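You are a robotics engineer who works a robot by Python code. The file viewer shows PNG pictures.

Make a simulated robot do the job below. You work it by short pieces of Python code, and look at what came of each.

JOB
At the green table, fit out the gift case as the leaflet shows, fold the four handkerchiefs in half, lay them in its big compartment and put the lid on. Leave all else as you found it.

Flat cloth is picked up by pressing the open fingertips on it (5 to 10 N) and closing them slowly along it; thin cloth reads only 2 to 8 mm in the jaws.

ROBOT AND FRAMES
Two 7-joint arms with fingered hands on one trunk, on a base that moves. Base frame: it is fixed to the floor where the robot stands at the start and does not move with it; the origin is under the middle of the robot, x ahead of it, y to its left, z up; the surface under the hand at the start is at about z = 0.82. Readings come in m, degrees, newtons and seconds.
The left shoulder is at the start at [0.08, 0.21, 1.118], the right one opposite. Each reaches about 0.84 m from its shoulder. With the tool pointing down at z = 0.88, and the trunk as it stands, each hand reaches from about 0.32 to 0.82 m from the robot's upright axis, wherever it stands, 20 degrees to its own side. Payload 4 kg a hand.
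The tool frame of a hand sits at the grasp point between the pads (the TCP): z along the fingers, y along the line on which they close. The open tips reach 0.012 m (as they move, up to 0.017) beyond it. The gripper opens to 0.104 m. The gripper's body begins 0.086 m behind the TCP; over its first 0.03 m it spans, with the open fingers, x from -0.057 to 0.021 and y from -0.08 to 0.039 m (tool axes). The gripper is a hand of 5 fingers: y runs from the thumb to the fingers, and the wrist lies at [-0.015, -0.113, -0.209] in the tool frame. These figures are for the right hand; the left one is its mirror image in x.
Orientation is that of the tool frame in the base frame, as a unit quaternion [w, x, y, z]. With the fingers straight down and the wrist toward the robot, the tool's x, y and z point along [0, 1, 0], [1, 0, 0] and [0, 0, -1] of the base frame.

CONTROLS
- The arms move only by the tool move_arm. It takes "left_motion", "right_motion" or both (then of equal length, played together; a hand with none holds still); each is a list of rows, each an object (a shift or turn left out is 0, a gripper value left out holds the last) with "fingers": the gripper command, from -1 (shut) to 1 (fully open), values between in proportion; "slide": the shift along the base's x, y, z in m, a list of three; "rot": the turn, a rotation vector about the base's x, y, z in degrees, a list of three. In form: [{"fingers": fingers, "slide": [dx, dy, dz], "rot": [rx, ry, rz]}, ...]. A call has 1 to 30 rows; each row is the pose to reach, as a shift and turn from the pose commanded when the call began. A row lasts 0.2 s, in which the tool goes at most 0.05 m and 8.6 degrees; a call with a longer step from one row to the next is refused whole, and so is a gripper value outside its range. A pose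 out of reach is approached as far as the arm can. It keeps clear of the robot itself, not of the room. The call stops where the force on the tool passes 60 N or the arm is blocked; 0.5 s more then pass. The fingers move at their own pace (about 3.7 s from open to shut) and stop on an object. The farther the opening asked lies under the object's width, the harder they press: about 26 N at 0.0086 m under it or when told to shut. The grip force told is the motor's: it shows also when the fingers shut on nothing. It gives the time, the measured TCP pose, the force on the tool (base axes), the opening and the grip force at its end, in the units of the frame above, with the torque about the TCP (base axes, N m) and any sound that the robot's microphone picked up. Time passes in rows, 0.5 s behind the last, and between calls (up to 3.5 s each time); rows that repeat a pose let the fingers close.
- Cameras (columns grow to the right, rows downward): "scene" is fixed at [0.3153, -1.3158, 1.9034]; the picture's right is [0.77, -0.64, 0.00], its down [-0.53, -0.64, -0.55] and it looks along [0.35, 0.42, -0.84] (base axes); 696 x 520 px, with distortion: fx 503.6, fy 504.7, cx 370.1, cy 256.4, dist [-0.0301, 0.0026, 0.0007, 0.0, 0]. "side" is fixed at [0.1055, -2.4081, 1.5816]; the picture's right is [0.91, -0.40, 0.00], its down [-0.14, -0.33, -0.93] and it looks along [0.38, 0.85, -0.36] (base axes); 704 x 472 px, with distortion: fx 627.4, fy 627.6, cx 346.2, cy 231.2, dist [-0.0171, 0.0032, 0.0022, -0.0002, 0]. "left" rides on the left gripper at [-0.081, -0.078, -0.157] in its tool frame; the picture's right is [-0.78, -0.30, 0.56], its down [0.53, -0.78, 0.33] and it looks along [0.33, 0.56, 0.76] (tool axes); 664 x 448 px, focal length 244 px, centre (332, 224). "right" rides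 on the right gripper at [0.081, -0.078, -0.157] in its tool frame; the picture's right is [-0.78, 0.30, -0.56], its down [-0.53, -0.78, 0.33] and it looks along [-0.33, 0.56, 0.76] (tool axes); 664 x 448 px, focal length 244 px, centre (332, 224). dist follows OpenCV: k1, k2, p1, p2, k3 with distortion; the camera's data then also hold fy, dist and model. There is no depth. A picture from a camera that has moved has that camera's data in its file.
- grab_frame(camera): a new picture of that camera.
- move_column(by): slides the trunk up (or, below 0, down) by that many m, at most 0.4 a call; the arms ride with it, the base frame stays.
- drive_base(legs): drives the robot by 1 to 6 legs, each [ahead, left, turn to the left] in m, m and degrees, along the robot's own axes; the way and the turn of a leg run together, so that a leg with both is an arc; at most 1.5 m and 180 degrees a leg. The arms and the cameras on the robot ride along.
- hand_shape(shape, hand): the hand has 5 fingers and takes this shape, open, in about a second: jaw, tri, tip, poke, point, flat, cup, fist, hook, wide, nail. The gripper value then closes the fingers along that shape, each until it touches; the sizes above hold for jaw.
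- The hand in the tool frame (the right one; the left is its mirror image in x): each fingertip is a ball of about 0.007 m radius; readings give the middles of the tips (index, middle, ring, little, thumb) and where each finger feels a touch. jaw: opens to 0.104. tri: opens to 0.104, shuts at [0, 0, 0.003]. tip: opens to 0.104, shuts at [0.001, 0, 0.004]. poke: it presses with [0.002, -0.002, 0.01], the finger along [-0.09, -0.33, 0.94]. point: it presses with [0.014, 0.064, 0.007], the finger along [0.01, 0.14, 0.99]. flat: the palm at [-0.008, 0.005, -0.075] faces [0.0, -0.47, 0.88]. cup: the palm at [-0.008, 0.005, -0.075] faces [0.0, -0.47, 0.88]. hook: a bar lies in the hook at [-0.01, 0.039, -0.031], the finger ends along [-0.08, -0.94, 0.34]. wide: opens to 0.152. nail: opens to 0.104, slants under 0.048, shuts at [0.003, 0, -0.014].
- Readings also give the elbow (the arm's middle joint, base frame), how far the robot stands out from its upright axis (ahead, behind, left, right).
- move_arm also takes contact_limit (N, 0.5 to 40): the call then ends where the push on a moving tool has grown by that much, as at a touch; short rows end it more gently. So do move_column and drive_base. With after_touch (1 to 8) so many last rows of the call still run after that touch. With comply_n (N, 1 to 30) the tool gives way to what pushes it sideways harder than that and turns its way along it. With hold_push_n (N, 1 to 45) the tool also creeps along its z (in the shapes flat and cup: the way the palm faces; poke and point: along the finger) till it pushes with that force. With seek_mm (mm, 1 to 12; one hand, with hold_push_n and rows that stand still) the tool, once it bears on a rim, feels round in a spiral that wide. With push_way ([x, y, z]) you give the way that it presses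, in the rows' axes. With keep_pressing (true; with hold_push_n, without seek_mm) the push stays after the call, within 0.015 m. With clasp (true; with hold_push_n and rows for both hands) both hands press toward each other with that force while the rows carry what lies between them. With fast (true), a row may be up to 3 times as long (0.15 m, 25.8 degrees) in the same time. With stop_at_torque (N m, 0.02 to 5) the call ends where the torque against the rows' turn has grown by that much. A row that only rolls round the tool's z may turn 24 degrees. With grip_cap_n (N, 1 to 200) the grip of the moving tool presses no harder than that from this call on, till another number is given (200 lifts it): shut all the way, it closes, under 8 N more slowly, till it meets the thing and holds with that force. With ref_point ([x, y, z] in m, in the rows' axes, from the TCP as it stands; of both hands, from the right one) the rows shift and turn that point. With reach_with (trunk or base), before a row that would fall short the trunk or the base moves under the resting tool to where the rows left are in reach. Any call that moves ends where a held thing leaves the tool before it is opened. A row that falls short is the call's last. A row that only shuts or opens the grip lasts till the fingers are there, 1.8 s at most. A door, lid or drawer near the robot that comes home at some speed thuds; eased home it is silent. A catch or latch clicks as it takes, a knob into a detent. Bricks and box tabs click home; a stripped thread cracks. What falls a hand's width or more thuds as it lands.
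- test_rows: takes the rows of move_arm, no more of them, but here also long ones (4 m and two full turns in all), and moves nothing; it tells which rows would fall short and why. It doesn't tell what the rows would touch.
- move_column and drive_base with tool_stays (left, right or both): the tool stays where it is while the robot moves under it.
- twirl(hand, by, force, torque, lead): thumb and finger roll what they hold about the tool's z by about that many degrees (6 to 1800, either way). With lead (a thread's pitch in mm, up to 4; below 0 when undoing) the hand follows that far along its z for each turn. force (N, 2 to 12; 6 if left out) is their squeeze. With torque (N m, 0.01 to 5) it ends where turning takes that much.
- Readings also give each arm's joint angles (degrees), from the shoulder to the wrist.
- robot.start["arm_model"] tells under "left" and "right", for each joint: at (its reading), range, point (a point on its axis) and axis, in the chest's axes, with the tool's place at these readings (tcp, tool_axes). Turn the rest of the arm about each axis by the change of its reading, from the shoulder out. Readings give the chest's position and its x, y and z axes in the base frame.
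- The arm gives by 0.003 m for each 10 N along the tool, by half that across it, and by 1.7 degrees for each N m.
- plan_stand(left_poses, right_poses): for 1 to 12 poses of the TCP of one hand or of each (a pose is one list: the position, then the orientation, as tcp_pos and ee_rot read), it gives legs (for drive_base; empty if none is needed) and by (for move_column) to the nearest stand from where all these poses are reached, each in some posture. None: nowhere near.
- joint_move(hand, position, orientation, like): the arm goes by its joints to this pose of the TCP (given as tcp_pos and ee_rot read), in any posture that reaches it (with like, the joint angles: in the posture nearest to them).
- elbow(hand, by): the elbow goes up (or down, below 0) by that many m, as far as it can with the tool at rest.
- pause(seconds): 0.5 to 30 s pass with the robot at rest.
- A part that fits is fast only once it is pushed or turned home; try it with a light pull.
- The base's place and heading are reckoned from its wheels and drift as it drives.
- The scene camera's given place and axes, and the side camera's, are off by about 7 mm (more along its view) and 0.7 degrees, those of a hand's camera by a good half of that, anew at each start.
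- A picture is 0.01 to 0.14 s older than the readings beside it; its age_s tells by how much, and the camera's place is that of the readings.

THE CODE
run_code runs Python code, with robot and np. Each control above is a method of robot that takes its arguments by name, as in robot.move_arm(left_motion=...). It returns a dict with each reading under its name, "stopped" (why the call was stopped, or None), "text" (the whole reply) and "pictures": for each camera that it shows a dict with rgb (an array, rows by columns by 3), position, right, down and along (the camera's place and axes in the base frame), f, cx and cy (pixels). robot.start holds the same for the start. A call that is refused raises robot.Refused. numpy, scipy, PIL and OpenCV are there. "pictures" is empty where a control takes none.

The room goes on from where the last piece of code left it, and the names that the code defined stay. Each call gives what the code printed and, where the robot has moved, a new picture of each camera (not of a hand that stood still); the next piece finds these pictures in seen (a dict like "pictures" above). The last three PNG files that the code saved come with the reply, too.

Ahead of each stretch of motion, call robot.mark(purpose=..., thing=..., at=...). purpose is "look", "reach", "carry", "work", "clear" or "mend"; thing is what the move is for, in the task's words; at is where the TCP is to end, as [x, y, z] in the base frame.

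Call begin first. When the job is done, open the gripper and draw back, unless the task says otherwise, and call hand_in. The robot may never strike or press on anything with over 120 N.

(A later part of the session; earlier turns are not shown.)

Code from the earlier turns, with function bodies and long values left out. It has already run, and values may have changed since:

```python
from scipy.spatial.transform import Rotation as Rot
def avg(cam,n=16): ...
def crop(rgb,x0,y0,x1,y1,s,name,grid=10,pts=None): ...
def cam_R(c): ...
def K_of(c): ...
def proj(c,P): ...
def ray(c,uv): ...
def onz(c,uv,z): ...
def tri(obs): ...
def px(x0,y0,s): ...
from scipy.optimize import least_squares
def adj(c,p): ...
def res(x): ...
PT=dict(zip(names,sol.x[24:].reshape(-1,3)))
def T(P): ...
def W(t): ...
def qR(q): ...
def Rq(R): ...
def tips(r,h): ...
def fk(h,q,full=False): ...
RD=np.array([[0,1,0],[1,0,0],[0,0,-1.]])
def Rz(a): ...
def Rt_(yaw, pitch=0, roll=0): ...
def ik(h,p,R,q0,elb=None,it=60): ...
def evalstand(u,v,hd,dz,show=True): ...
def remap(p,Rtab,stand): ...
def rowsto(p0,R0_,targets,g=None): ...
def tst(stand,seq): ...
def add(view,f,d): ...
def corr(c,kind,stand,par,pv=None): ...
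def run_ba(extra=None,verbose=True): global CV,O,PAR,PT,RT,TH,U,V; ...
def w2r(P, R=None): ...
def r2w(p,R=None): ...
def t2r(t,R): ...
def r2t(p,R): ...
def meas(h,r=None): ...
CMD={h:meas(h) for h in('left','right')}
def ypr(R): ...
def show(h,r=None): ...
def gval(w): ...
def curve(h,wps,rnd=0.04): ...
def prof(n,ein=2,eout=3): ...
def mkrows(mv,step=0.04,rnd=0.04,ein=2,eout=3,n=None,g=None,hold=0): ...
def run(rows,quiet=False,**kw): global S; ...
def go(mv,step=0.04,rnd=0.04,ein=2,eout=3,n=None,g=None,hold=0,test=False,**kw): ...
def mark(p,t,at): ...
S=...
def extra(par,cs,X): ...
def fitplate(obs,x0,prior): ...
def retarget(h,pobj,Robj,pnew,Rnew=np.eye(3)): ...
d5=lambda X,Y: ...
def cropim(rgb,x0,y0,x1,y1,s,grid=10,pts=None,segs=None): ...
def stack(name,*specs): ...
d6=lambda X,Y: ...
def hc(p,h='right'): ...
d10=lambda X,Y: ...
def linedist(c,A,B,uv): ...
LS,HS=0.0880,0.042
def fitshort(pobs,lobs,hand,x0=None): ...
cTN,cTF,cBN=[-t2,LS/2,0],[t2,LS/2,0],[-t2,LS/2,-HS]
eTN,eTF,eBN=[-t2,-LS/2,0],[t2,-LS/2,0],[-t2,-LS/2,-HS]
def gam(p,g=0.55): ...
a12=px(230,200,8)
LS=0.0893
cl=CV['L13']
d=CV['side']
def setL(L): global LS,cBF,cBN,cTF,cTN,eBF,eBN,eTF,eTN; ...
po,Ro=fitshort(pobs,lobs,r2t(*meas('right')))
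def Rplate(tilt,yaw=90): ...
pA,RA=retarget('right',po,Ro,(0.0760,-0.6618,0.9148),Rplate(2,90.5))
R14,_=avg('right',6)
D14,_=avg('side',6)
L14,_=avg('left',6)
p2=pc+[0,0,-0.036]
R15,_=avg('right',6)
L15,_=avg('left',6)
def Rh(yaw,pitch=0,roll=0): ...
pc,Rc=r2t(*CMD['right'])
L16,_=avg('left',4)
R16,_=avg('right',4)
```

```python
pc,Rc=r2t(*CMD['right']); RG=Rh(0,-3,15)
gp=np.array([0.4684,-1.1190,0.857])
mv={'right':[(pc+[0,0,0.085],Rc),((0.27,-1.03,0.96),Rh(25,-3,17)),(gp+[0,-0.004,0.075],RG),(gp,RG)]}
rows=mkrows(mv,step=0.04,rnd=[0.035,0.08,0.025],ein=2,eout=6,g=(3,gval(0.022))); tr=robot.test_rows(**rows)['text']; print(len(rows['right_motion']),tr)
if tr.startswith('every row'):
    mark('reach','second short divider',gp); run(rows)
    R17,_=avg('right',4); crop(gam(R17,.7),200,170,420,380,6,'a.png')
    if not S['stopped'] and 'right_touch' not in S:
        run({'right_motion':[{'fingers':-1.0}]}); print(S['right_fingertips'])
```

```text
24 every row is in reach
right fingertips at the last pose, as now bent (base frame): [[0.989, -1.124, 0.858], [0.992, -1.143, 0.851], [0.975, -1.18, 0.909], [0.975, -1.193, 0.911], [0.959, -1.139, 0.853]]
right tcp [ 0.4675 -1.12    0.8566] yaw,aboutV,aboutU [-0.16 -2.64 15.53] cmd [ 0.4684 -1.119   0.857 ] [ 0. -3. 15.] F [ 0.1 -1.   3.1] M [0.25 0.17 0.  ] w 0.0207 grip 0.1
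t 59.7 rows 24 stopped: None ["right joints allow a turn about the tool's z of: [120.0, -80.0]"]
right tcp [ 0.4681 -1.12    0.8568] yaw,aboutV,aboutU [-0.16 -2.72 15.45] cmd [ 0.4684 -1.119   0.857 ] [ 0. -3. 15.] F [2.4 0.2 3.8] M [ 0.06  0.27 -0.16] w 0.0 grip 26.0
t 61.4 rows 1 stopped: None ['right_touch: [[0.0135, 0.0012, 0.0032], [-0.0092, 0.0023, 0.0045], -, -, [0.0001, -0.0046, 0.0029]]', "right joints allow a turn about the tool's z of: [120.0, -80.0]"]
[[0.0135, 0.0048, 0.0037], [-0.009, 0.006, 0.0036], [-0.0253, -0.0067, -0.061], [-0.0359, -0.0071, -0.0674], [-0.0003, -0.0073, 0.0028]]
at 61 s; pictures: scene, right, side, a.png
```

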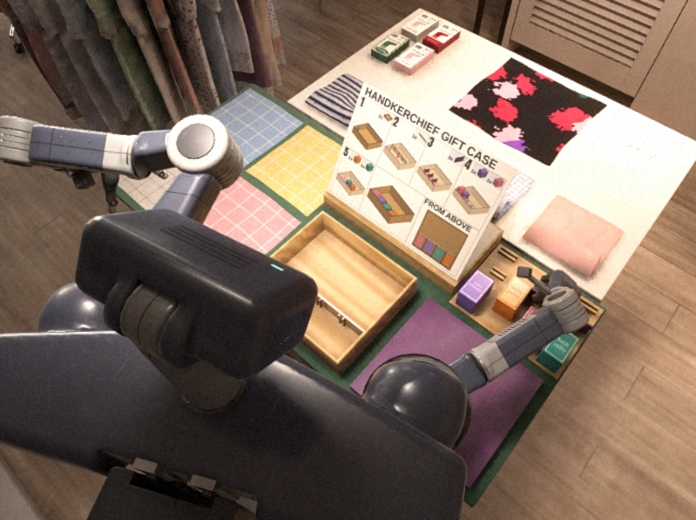

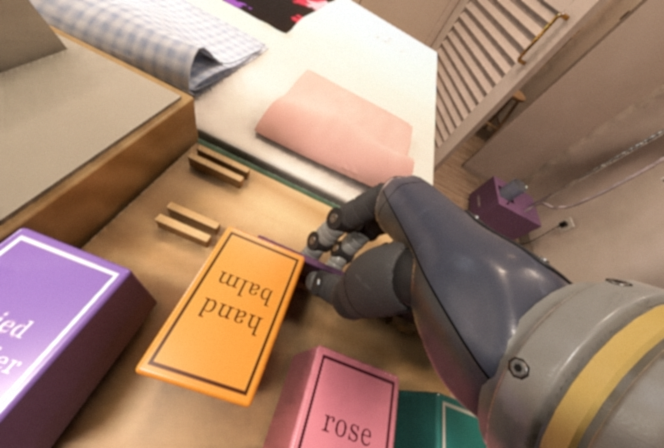

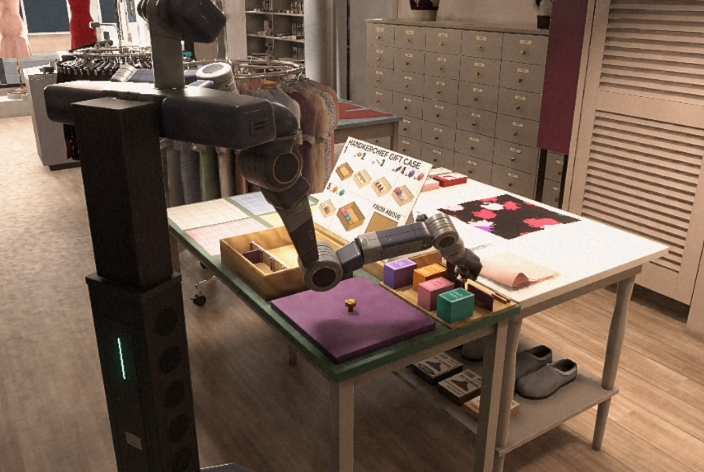

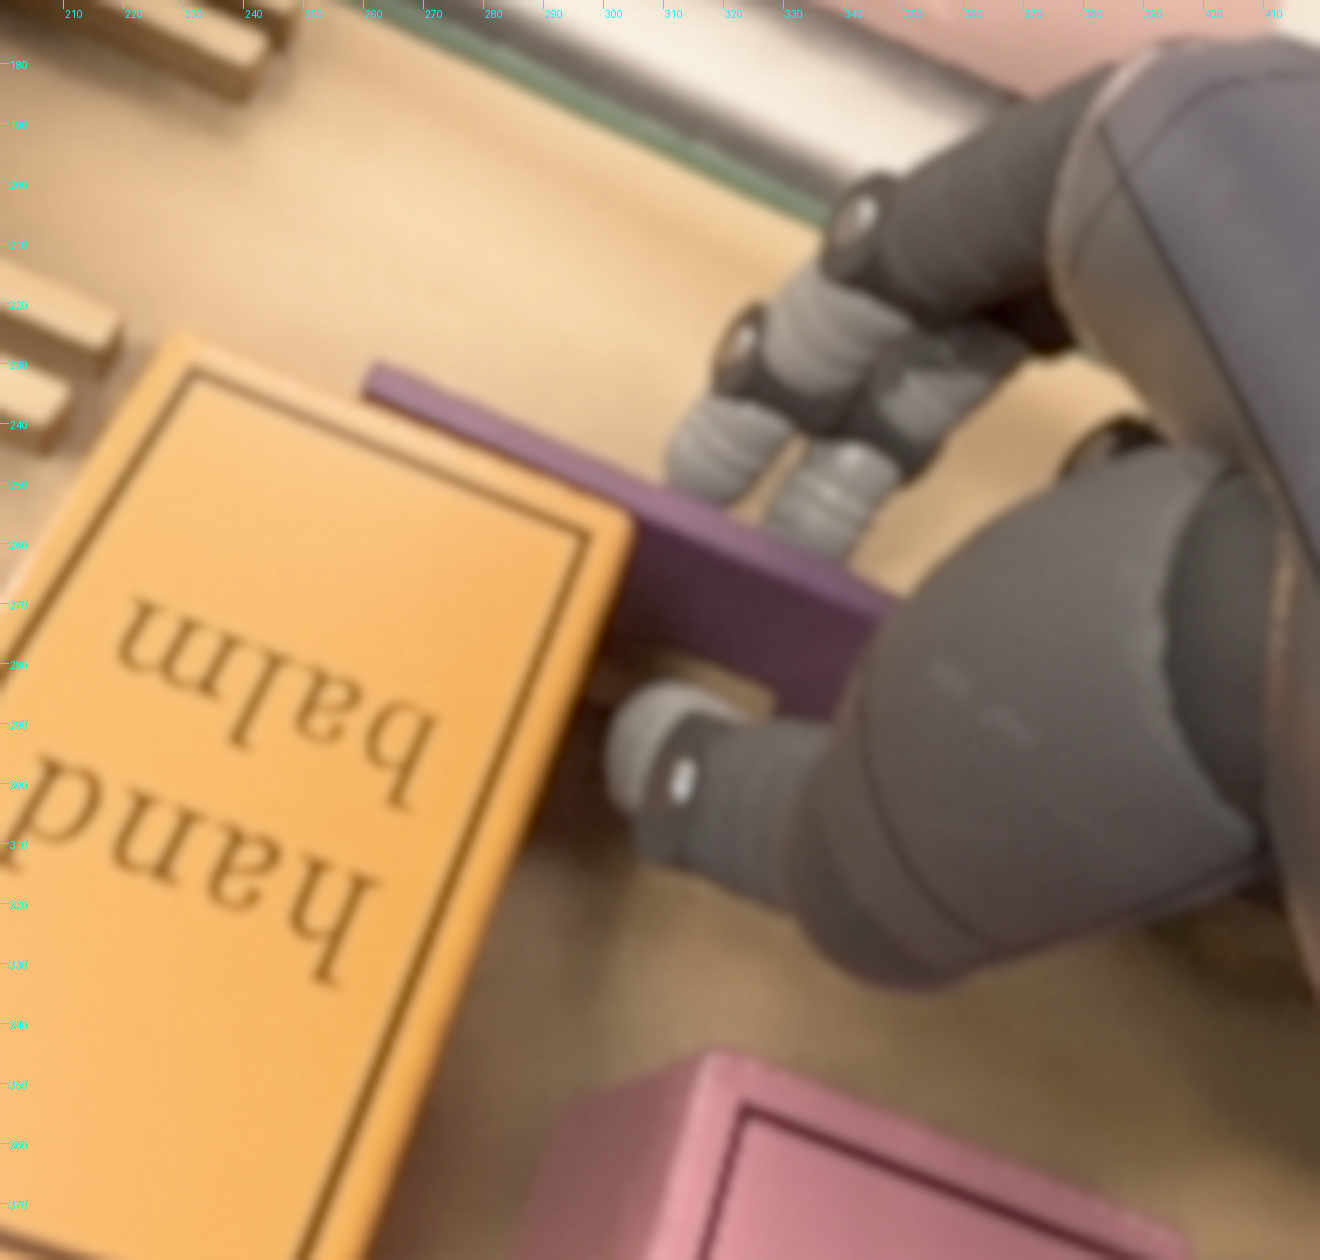

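```python
SLOT=[(0.0752,-0.6618),(0.0752,-0.7356),(0.0752,-0.8097)]
RP=Rh(90,-3,15); tg=np.array([SLOT[1][0]+0.0065+0.005,SLOT[1][1],0.908])
mv={'right':[(gp+[0.002,0,0.05],RG),(gp+[-0.01,0,0.10],RG),((0.27,-1.03,0.965),Rh(30,-3,15)),(tg+[0.005,-0.02,0.055],Rh(88,-3,15)),(tg,RP)]}
rows=mkrows(mv,step=0.04,rnd=[0.02,0.03,0.08,0.025],ein=3,eout=4); tr=robot.test_rows(**rows)['text']; print(len(rows['right_motion']),tr)
def views3(n=8):
    global Rx,Dx,Lx
    Rx,_=avg('right',n); Dx,_=avg('side',6); Lx,_=avg('left',6)
if tr.startswith('every row'):
    mark('carry','second short divider',tg); run(rows); print(S['right_fingertips'],S['right_joint angles'],S['right_elbow'])
    views3(); crop(gam(Rx,.7),230,200,400,350,8,'a.png'); crop(gam(Dx,.7),225,210,305,280,14,'b.png'); crop(Lx,484,40,664,210,7,'c.png')
```

```text
21 every row is in reach
right fingertips at the last pose, as now bent (base frame): [[0.523, -0.819, 0.908], [0.544, -0.814, 0.902], [0.579, -0.825, 0.959], [0.591, -0.823, 0.962], [0.538, -0.83, 0.904]]
right tcp [ 0.0854 -0.7355  0.9074] yaw,aboutV,aboutU [89.86 -2.52 15.38] cmd [ 0.0867 -0.7356  0.908 ] [90. -3. 15.] F [-1.2 -0.9  0.2] M [ 0.12 -0.33 -0.2 ] w 0.0 grip 25.9
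t 66.1 rows 21 stopped: None ['right_touch: [[0.0081, 0.0035, 0.0039], [-0.0089, 0.0018, 0.0039], -, -, [-0.0002, -0.0034, 0.003]]', "right joints allow a turn about the tool's z of: [100.0, -160.0]"]
[[0.007, 0.0072, 0.0036], [-0.0088, 0.0054, 0.0048], [-0.0243, -0.0033, -0.0643], [-0.0376, -0.0063, -0.0705], [-0.0003, -0.0068, 0.0021]] [-19.8, 16.6, -4.4, 96.3, 35.6, -87.3, -27.6] [0.492, -1.167, 0.966]
at 66 s; pictures: scene, right, side, a.png, b.png, c.png
```

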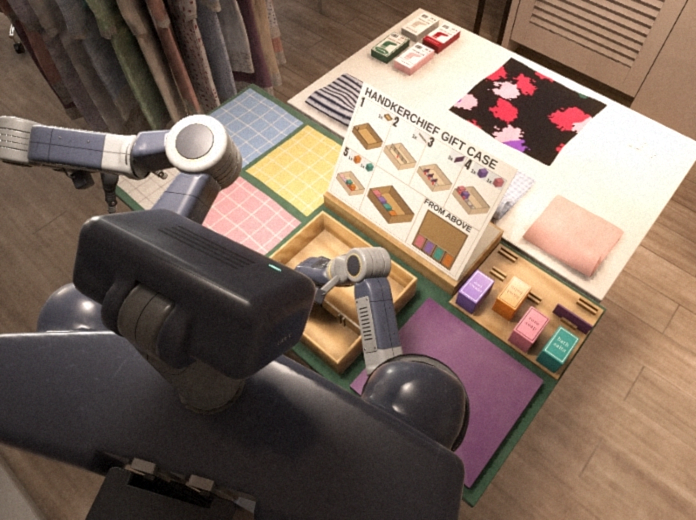

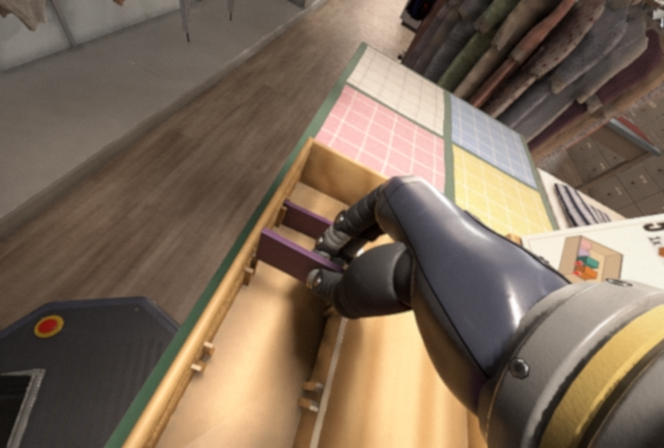

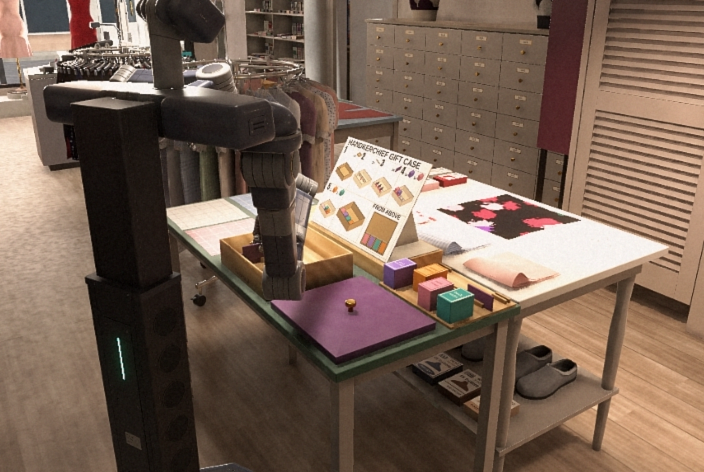

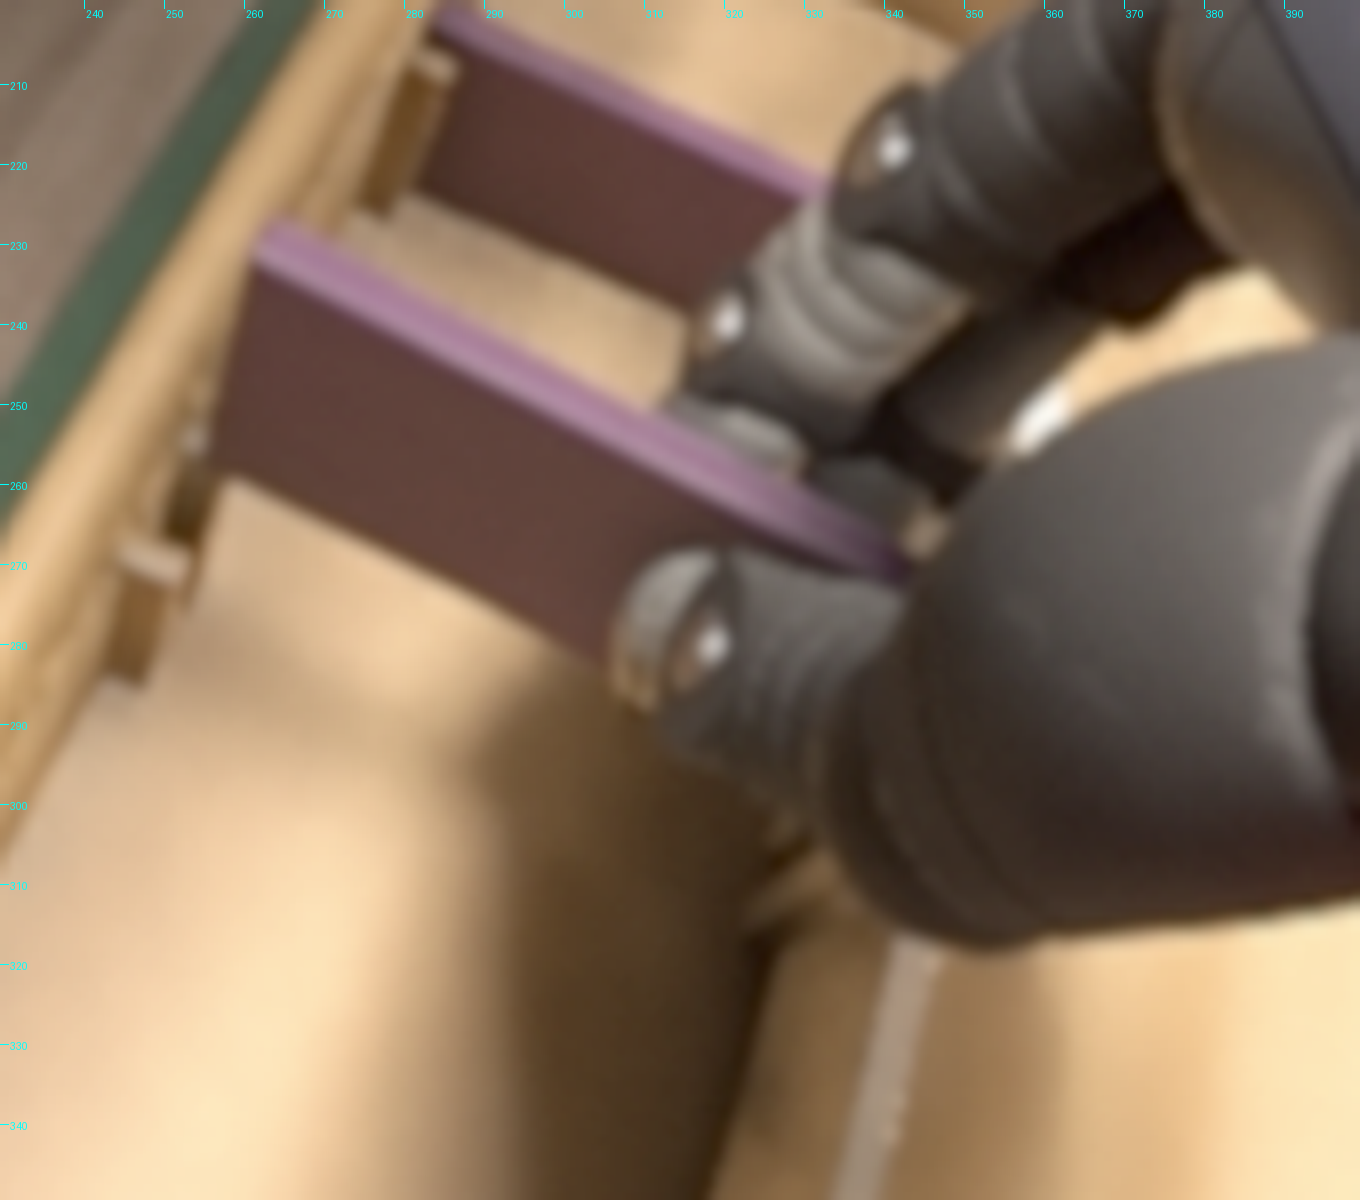

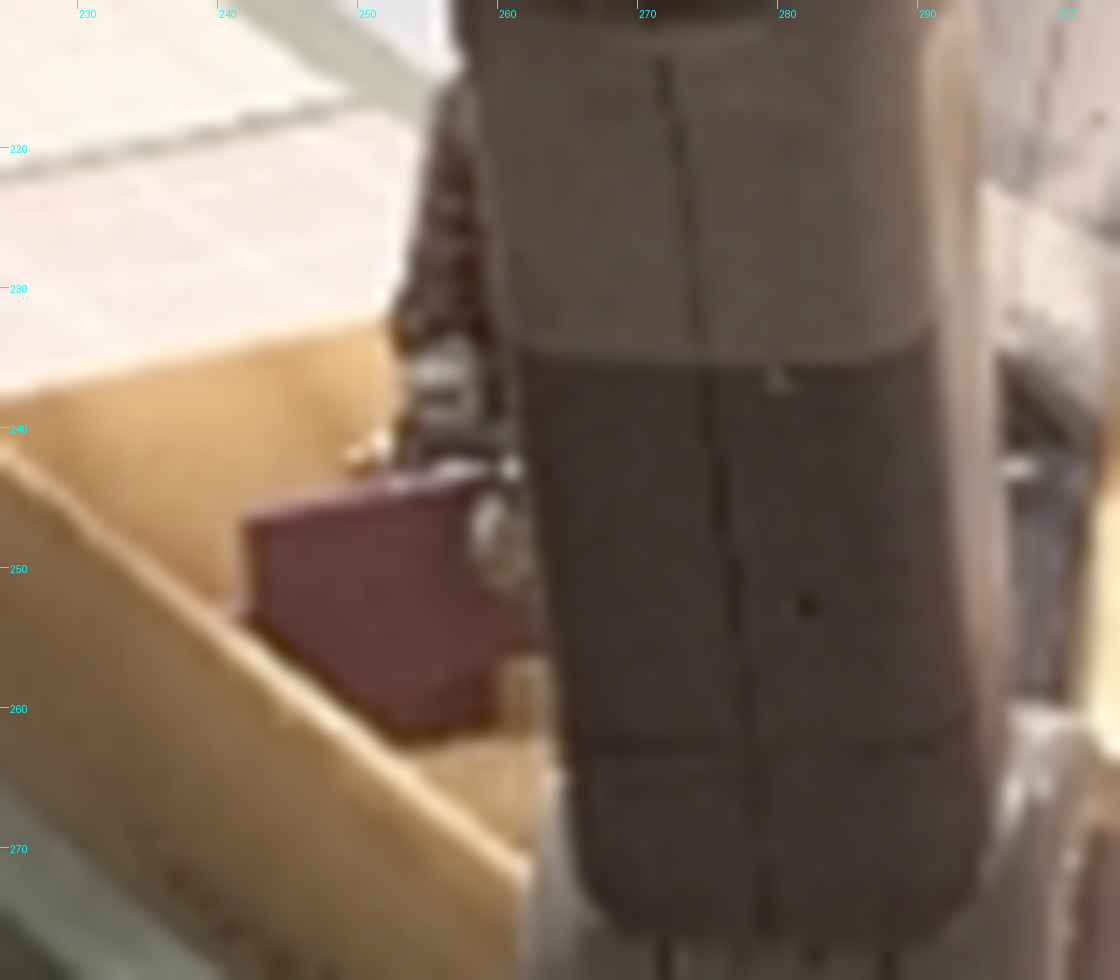

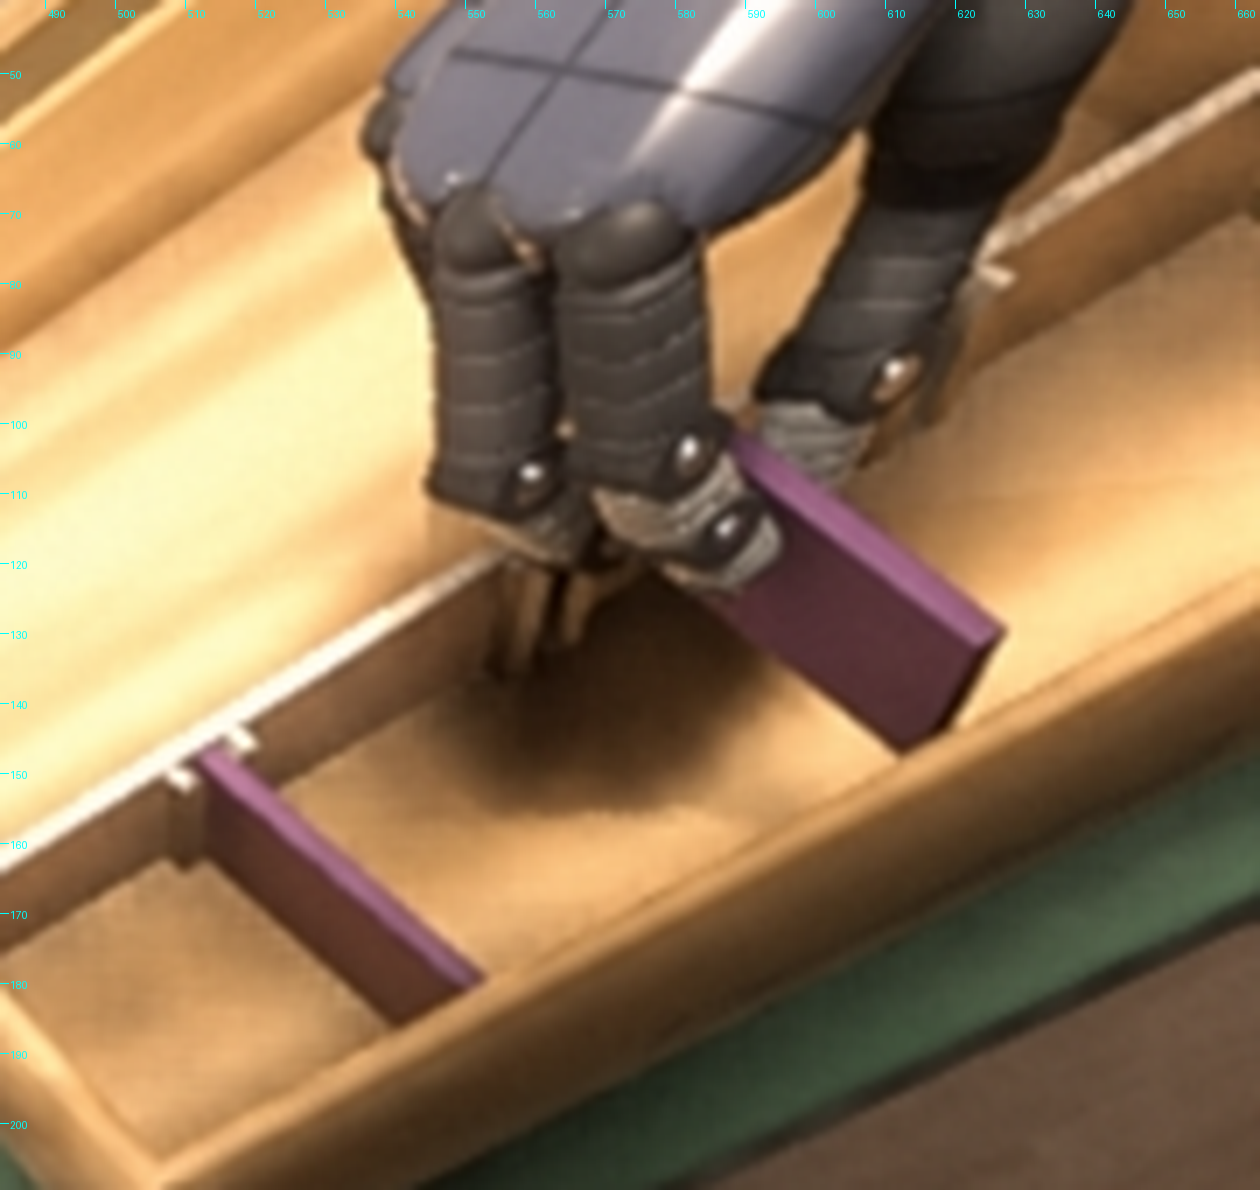

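```python
def refine(p,obs,h='right'):
    c0=hc(p,h); sg=np.r_[[.0007]*3,[np.radians(.12)]*3]
    f=lambda x:np.r_[x/sg,np.concatenate([(proj(adj(c0,x),PT[k] if isinstance(k,str) else W(k))[0]-uv)/.5 for k,uv in obs])]
    so=least_squares(f,np.zeros(6),x_scale=sg); print('refine',so.x[:3],np.degrees(so.x[3:]),(f(np.zeros(6))[6:]*.5).round(1),(so.fun[6:]*.5).round(1)); return adj(c0,so.x)
lx=px(484,40,7); dx=px(225,210,14)
c=refine(Rx,[('n2',a12(435,67)),('n3',a12(195,437)),('n4',a12(152,562))])
print('long',[T(onz(c,a12(*p),0.869)) for p in [(893,940),(833,1195),(938,945),(880,1195)]])
def fitshort(pobs,lobs,hand,off=0.0):
    ph,Rh_=hand
    def P(x,m): return W(x[:3]+Rot.from_euler('ZYX',x[3:6],degrees=True).apply(m))
    def res(x):
        r=[(proj(c,P(x,m))[0]-uv)/s for c,m,uv,s in pobs]+[[linedist(c,P(x,m1),P(x,m2),uv)/s] for c,m1,m2,uv,s in lobs]
        Rp=Rot.from_euler('ZYX',x[3:6],degrees=True).as_matrix(); loc=Rp.T@(ph+Rh_@[0,0,0.003]-x[:3])
        return np.r_[np.concatenate(r),loc[0]/0.001,(loc[1]-off)/0.002,(loc[2]+0.015)/0.0015]
    so=least_squares(res,np.r_[ph+[0,0,0.012],90,0,0],x_scale='jac'); cov=np.linalg.inv(so.jac.T@so.jac); x=so.x
    print('fit',x,'\n sd',np.sqrt(np.diag(cov)),'\n res',so.fun.round(1))
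    Rp=Rot.from_euler('ZYX',x[3:6],degrees=True)
    print(' bottom ends',[x[:3]+Rp.apply([0,e*LS/2,-HS]) for e in(1,-1)]); return x[:3],Rp.as_matrix()
pobs=[(c,cTN,a12(251,255),.4),(c,cTF,a12(275,213),.5),(c,cBN,a12(205,466),.6),(d,cTF,dx(238,518),.6),(cl,cTN,lx(1008,627),.6),(cl,cTF,lx(985,648),.6)]
lobs=[(c,cBN,eBN,a12(540,632),.3),(c,cBN,eBN,a12(300,513),.3),(c,cTF,eTF,a12(640,403),.3),(c,cTN,eTN,a12(680,475),.3),(c,cTN,eTN,a12(860,567),.4),
(d,cBN,eBN,dx(520,655),.5),(d,cTF,eTF,dx(370,483),.5),(cl,cTN,eTN,lx(770,448),.6),(cl,cBF,eBF,lx(900,753),.6),(cl,cBF,eBF,lx(740,630),.6)]
po,Ro=fitshort(pobs,lobs,r2t(*meas('right')),-0.005); show('right')
print('left-cam check on seated divider',T(onz(cl,lx(210,752),0.869)),T(onz(cl,lx(470,978),0.869)))
```

```text
refine [0.0002 0.0002 0.0006] [ 0.0931 -0.0075  0.0628] [-0.4 -2.4  2.4  0.6 -0.2 -0.6] [-0.9 -1.7  1.8  1.3 -0.8  0. ]
long [array([ 0.1217, -0.7493,  0.869 ]), array([ 0.1222, -0.7753,  0.869 ]), array([ 0.1268, -0.7479,  0.869 ]), array([ 0.1271, -0.7737,  0.869 ])]
fit [ 0.0768 -0.7341  0.9219 85.9812  2.2475 -1.8382] 
 sd [0.0002 0.0002 0.0003 0.3381 0.2912 0.4943] 
 res [-1.2 -0.1  0.2  0.2 -0.6 -0.1  0.7 -0.3  1.2 -1.5 -2.2 -2.  -1.  -0.6  1.1  0.   0.1 -0.8 -0.5 -0.9  2.8  1.6 -0.  -1.2 -1.8]
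 bottom ends [array([ 0.0335, -0.7328,  0.8786]), array([ 0.1225, -0.7389,  0.8814])]
right tcp [ 0.0854 -0.7355  0.9074] yaw,aboutV,aboutU [89.86 -2.52 15.38] cmd [ 0.0867 -0.7356  0.908 ] [90. -3. 15.] F [-1.2 -0.9  0.2] M [ 0.12 -0.33 -0.2 ] w 0.0 grip 25.9
left-cam check on seated divider [ 0.1187 -0.662   0.869 ] [ 0.0414 -0.6619  0.869 ]
at 66 s; pictures: none, as the robot has not moved
```

```python
pA,RA=retarget('right',po,Ro,(0.0760,-0.7358,0.9185),Rplate(2,89.8)); print(pA,ypr(RA))
mark('work','second short divider into its grooves',pA-[0,0,0.049])
go({'right':[(pA,RA),(pA-[0,0,0.016],RA)]},n=7,rnd=0.002,ein=0,eout=1); print(S['right_fingertips'])
views3(4); crop(gam(Rx,.7),230,200,400,350,8,'a.png'); crop(Lx,484,40,664,210,7,'c.png')
```

```text
[ 0.0851 -0.7361  0.9039] [93.47   -5.4998 18.6883]
right tcp [ 0.0831 -0.7355  0.8908] yaw,aboutV,aboutU [93.53 -5.65 18.86] cmd [ 0.0851 -0.7361  0.8879] [93.47 -5.5  18.69] F [-4.  -0.5  6.2] M [ 0.11 -0.48 -0.06] w 0.0 grip 26.1
t 68.0 rows 7 stopped: None ['right_touch: [[0.0082, 0.0002, 0.0019], [-0.008, 0.0057, 0.0045], [-0.0276, 0.0065, -0.0364], -, [-0.0029, -0.0021, 0.0033]]', "right joints allow a turn about the tool's z of: [110.0, -150.0]"]
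[[0.0091, 0.003, 0.003], [-0.0078, 0.0079, 0.0049], [-0.0243, -0.0033, -0.0643], [-0.0376, -0.0063, -0.0705], [-0.006, -0.0058, 0.0023]]
at 68 s; pictures: scene, right, side, a.png, c.png
```

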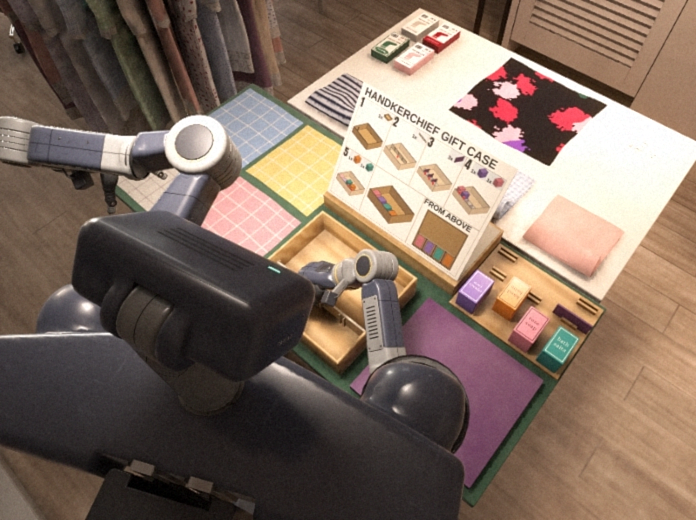

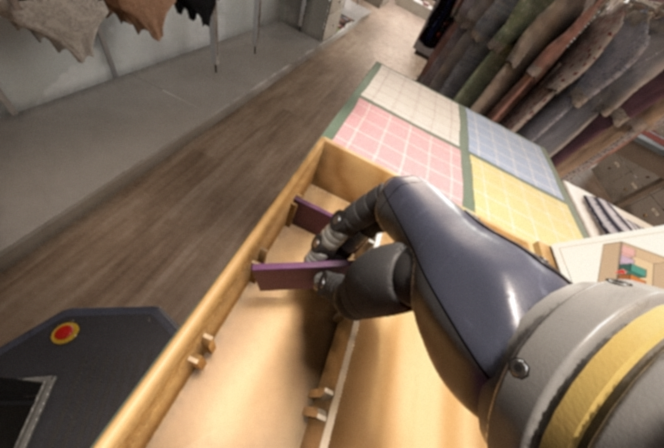

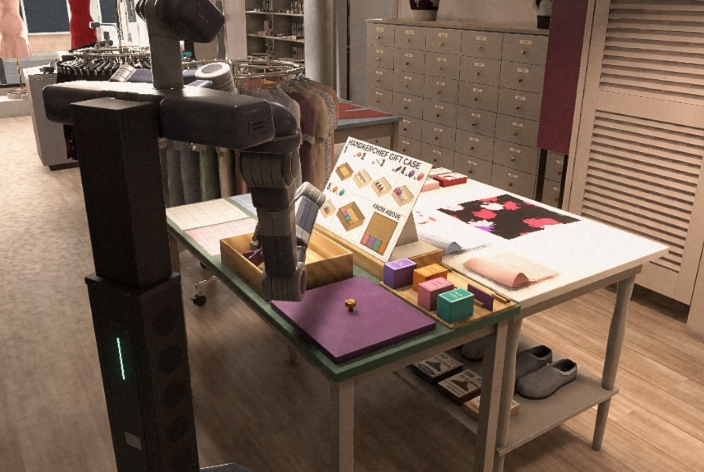

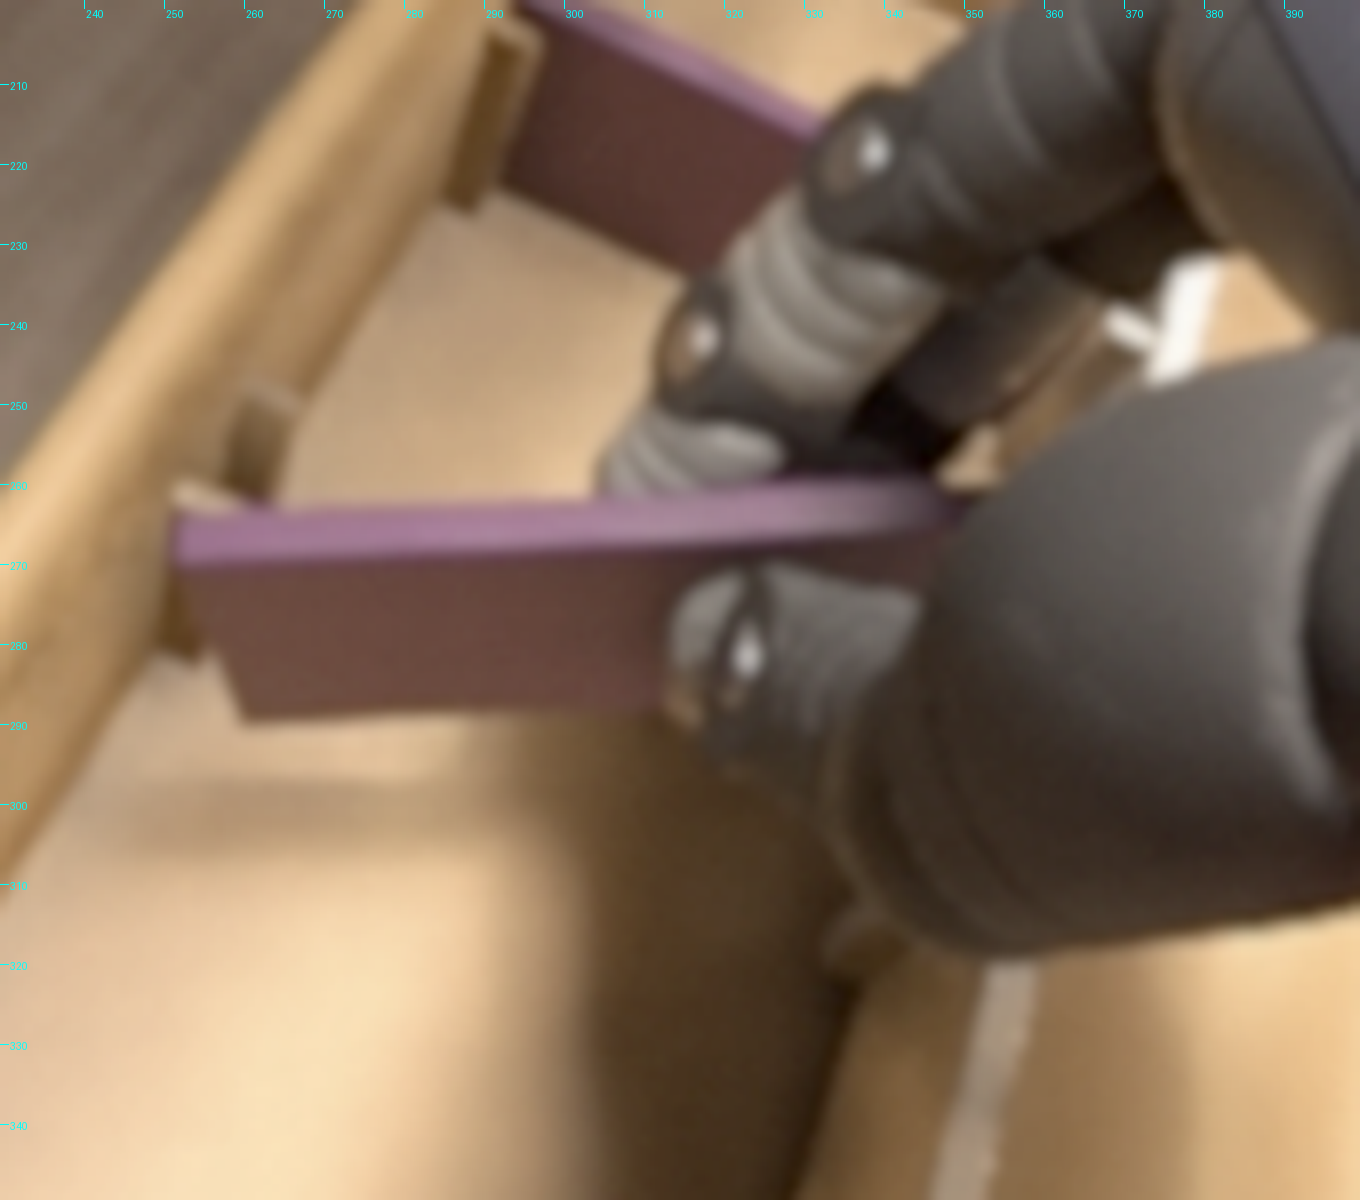

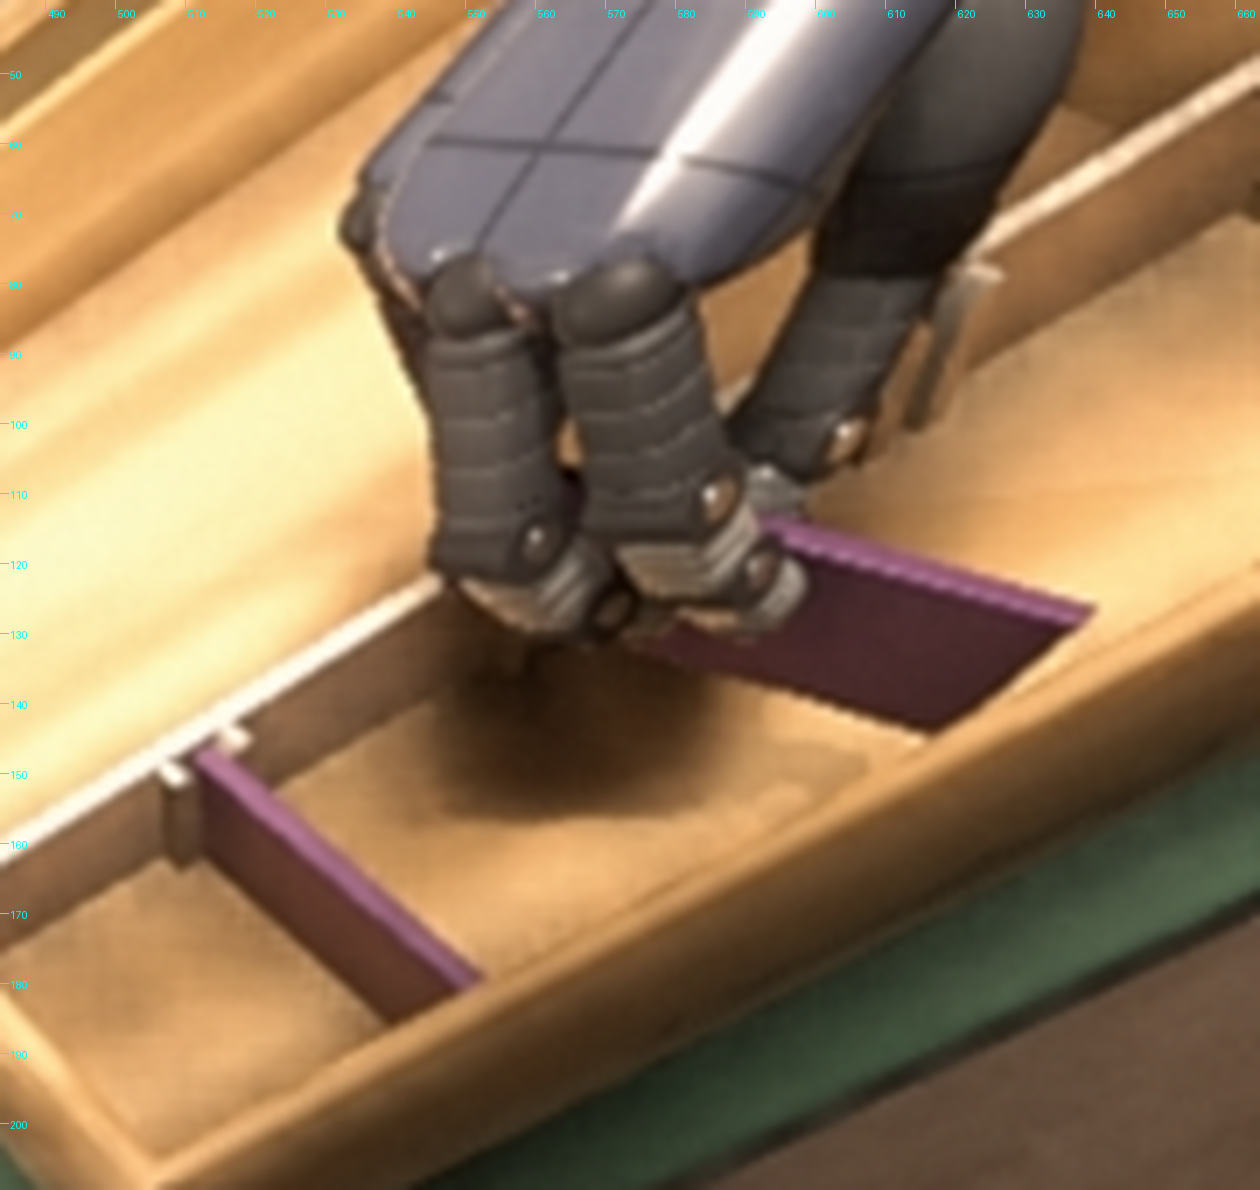

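```python
pc,Rc=r2t(*CMD['right'])
mark('mend','second short divider',pc+[0.002,0,0.026])
go({'right':[(pc+[0.002,0,0.026],Rh(90,-4,24))]},n=4); print(S['right_fingertips'])
views3(8); crop(gam(Rx,.7),230,200,400,350,8,'a.png'); crop(gam(Dx,.7),225,210,305,280,14,'b.png'); crop(Lx,484,40,664,210,7,'c.png')
```

```text
right tcp [ 0.0868 -0.7357  0.9141] yaw,aboutV,aboutU [90.05 -3.46 24.64] cmd [ 0.0871 -0.7361  0.9139] [90. -4. 24.] F [-0.6  0.3 -1.6] M [ 0.34 -0.12 -0.22] w 0.0 grip 25.9
t 69.5 rows 4 stopped: None ["right joints allow a turn about the tool's z of: [100.0, -150.0]"]
[[0.005, -0.0054, -0.0011], [-0.0102, -0.0091, -0.0038], [-0.0243, -0.0033, -0.0643], [-0.0376, -0.0063, -0.0705], [0.0189, 0.0185, -0.0096]]
at 69 s; pictures: scene, right, side, a.png, b.png, c.png
```

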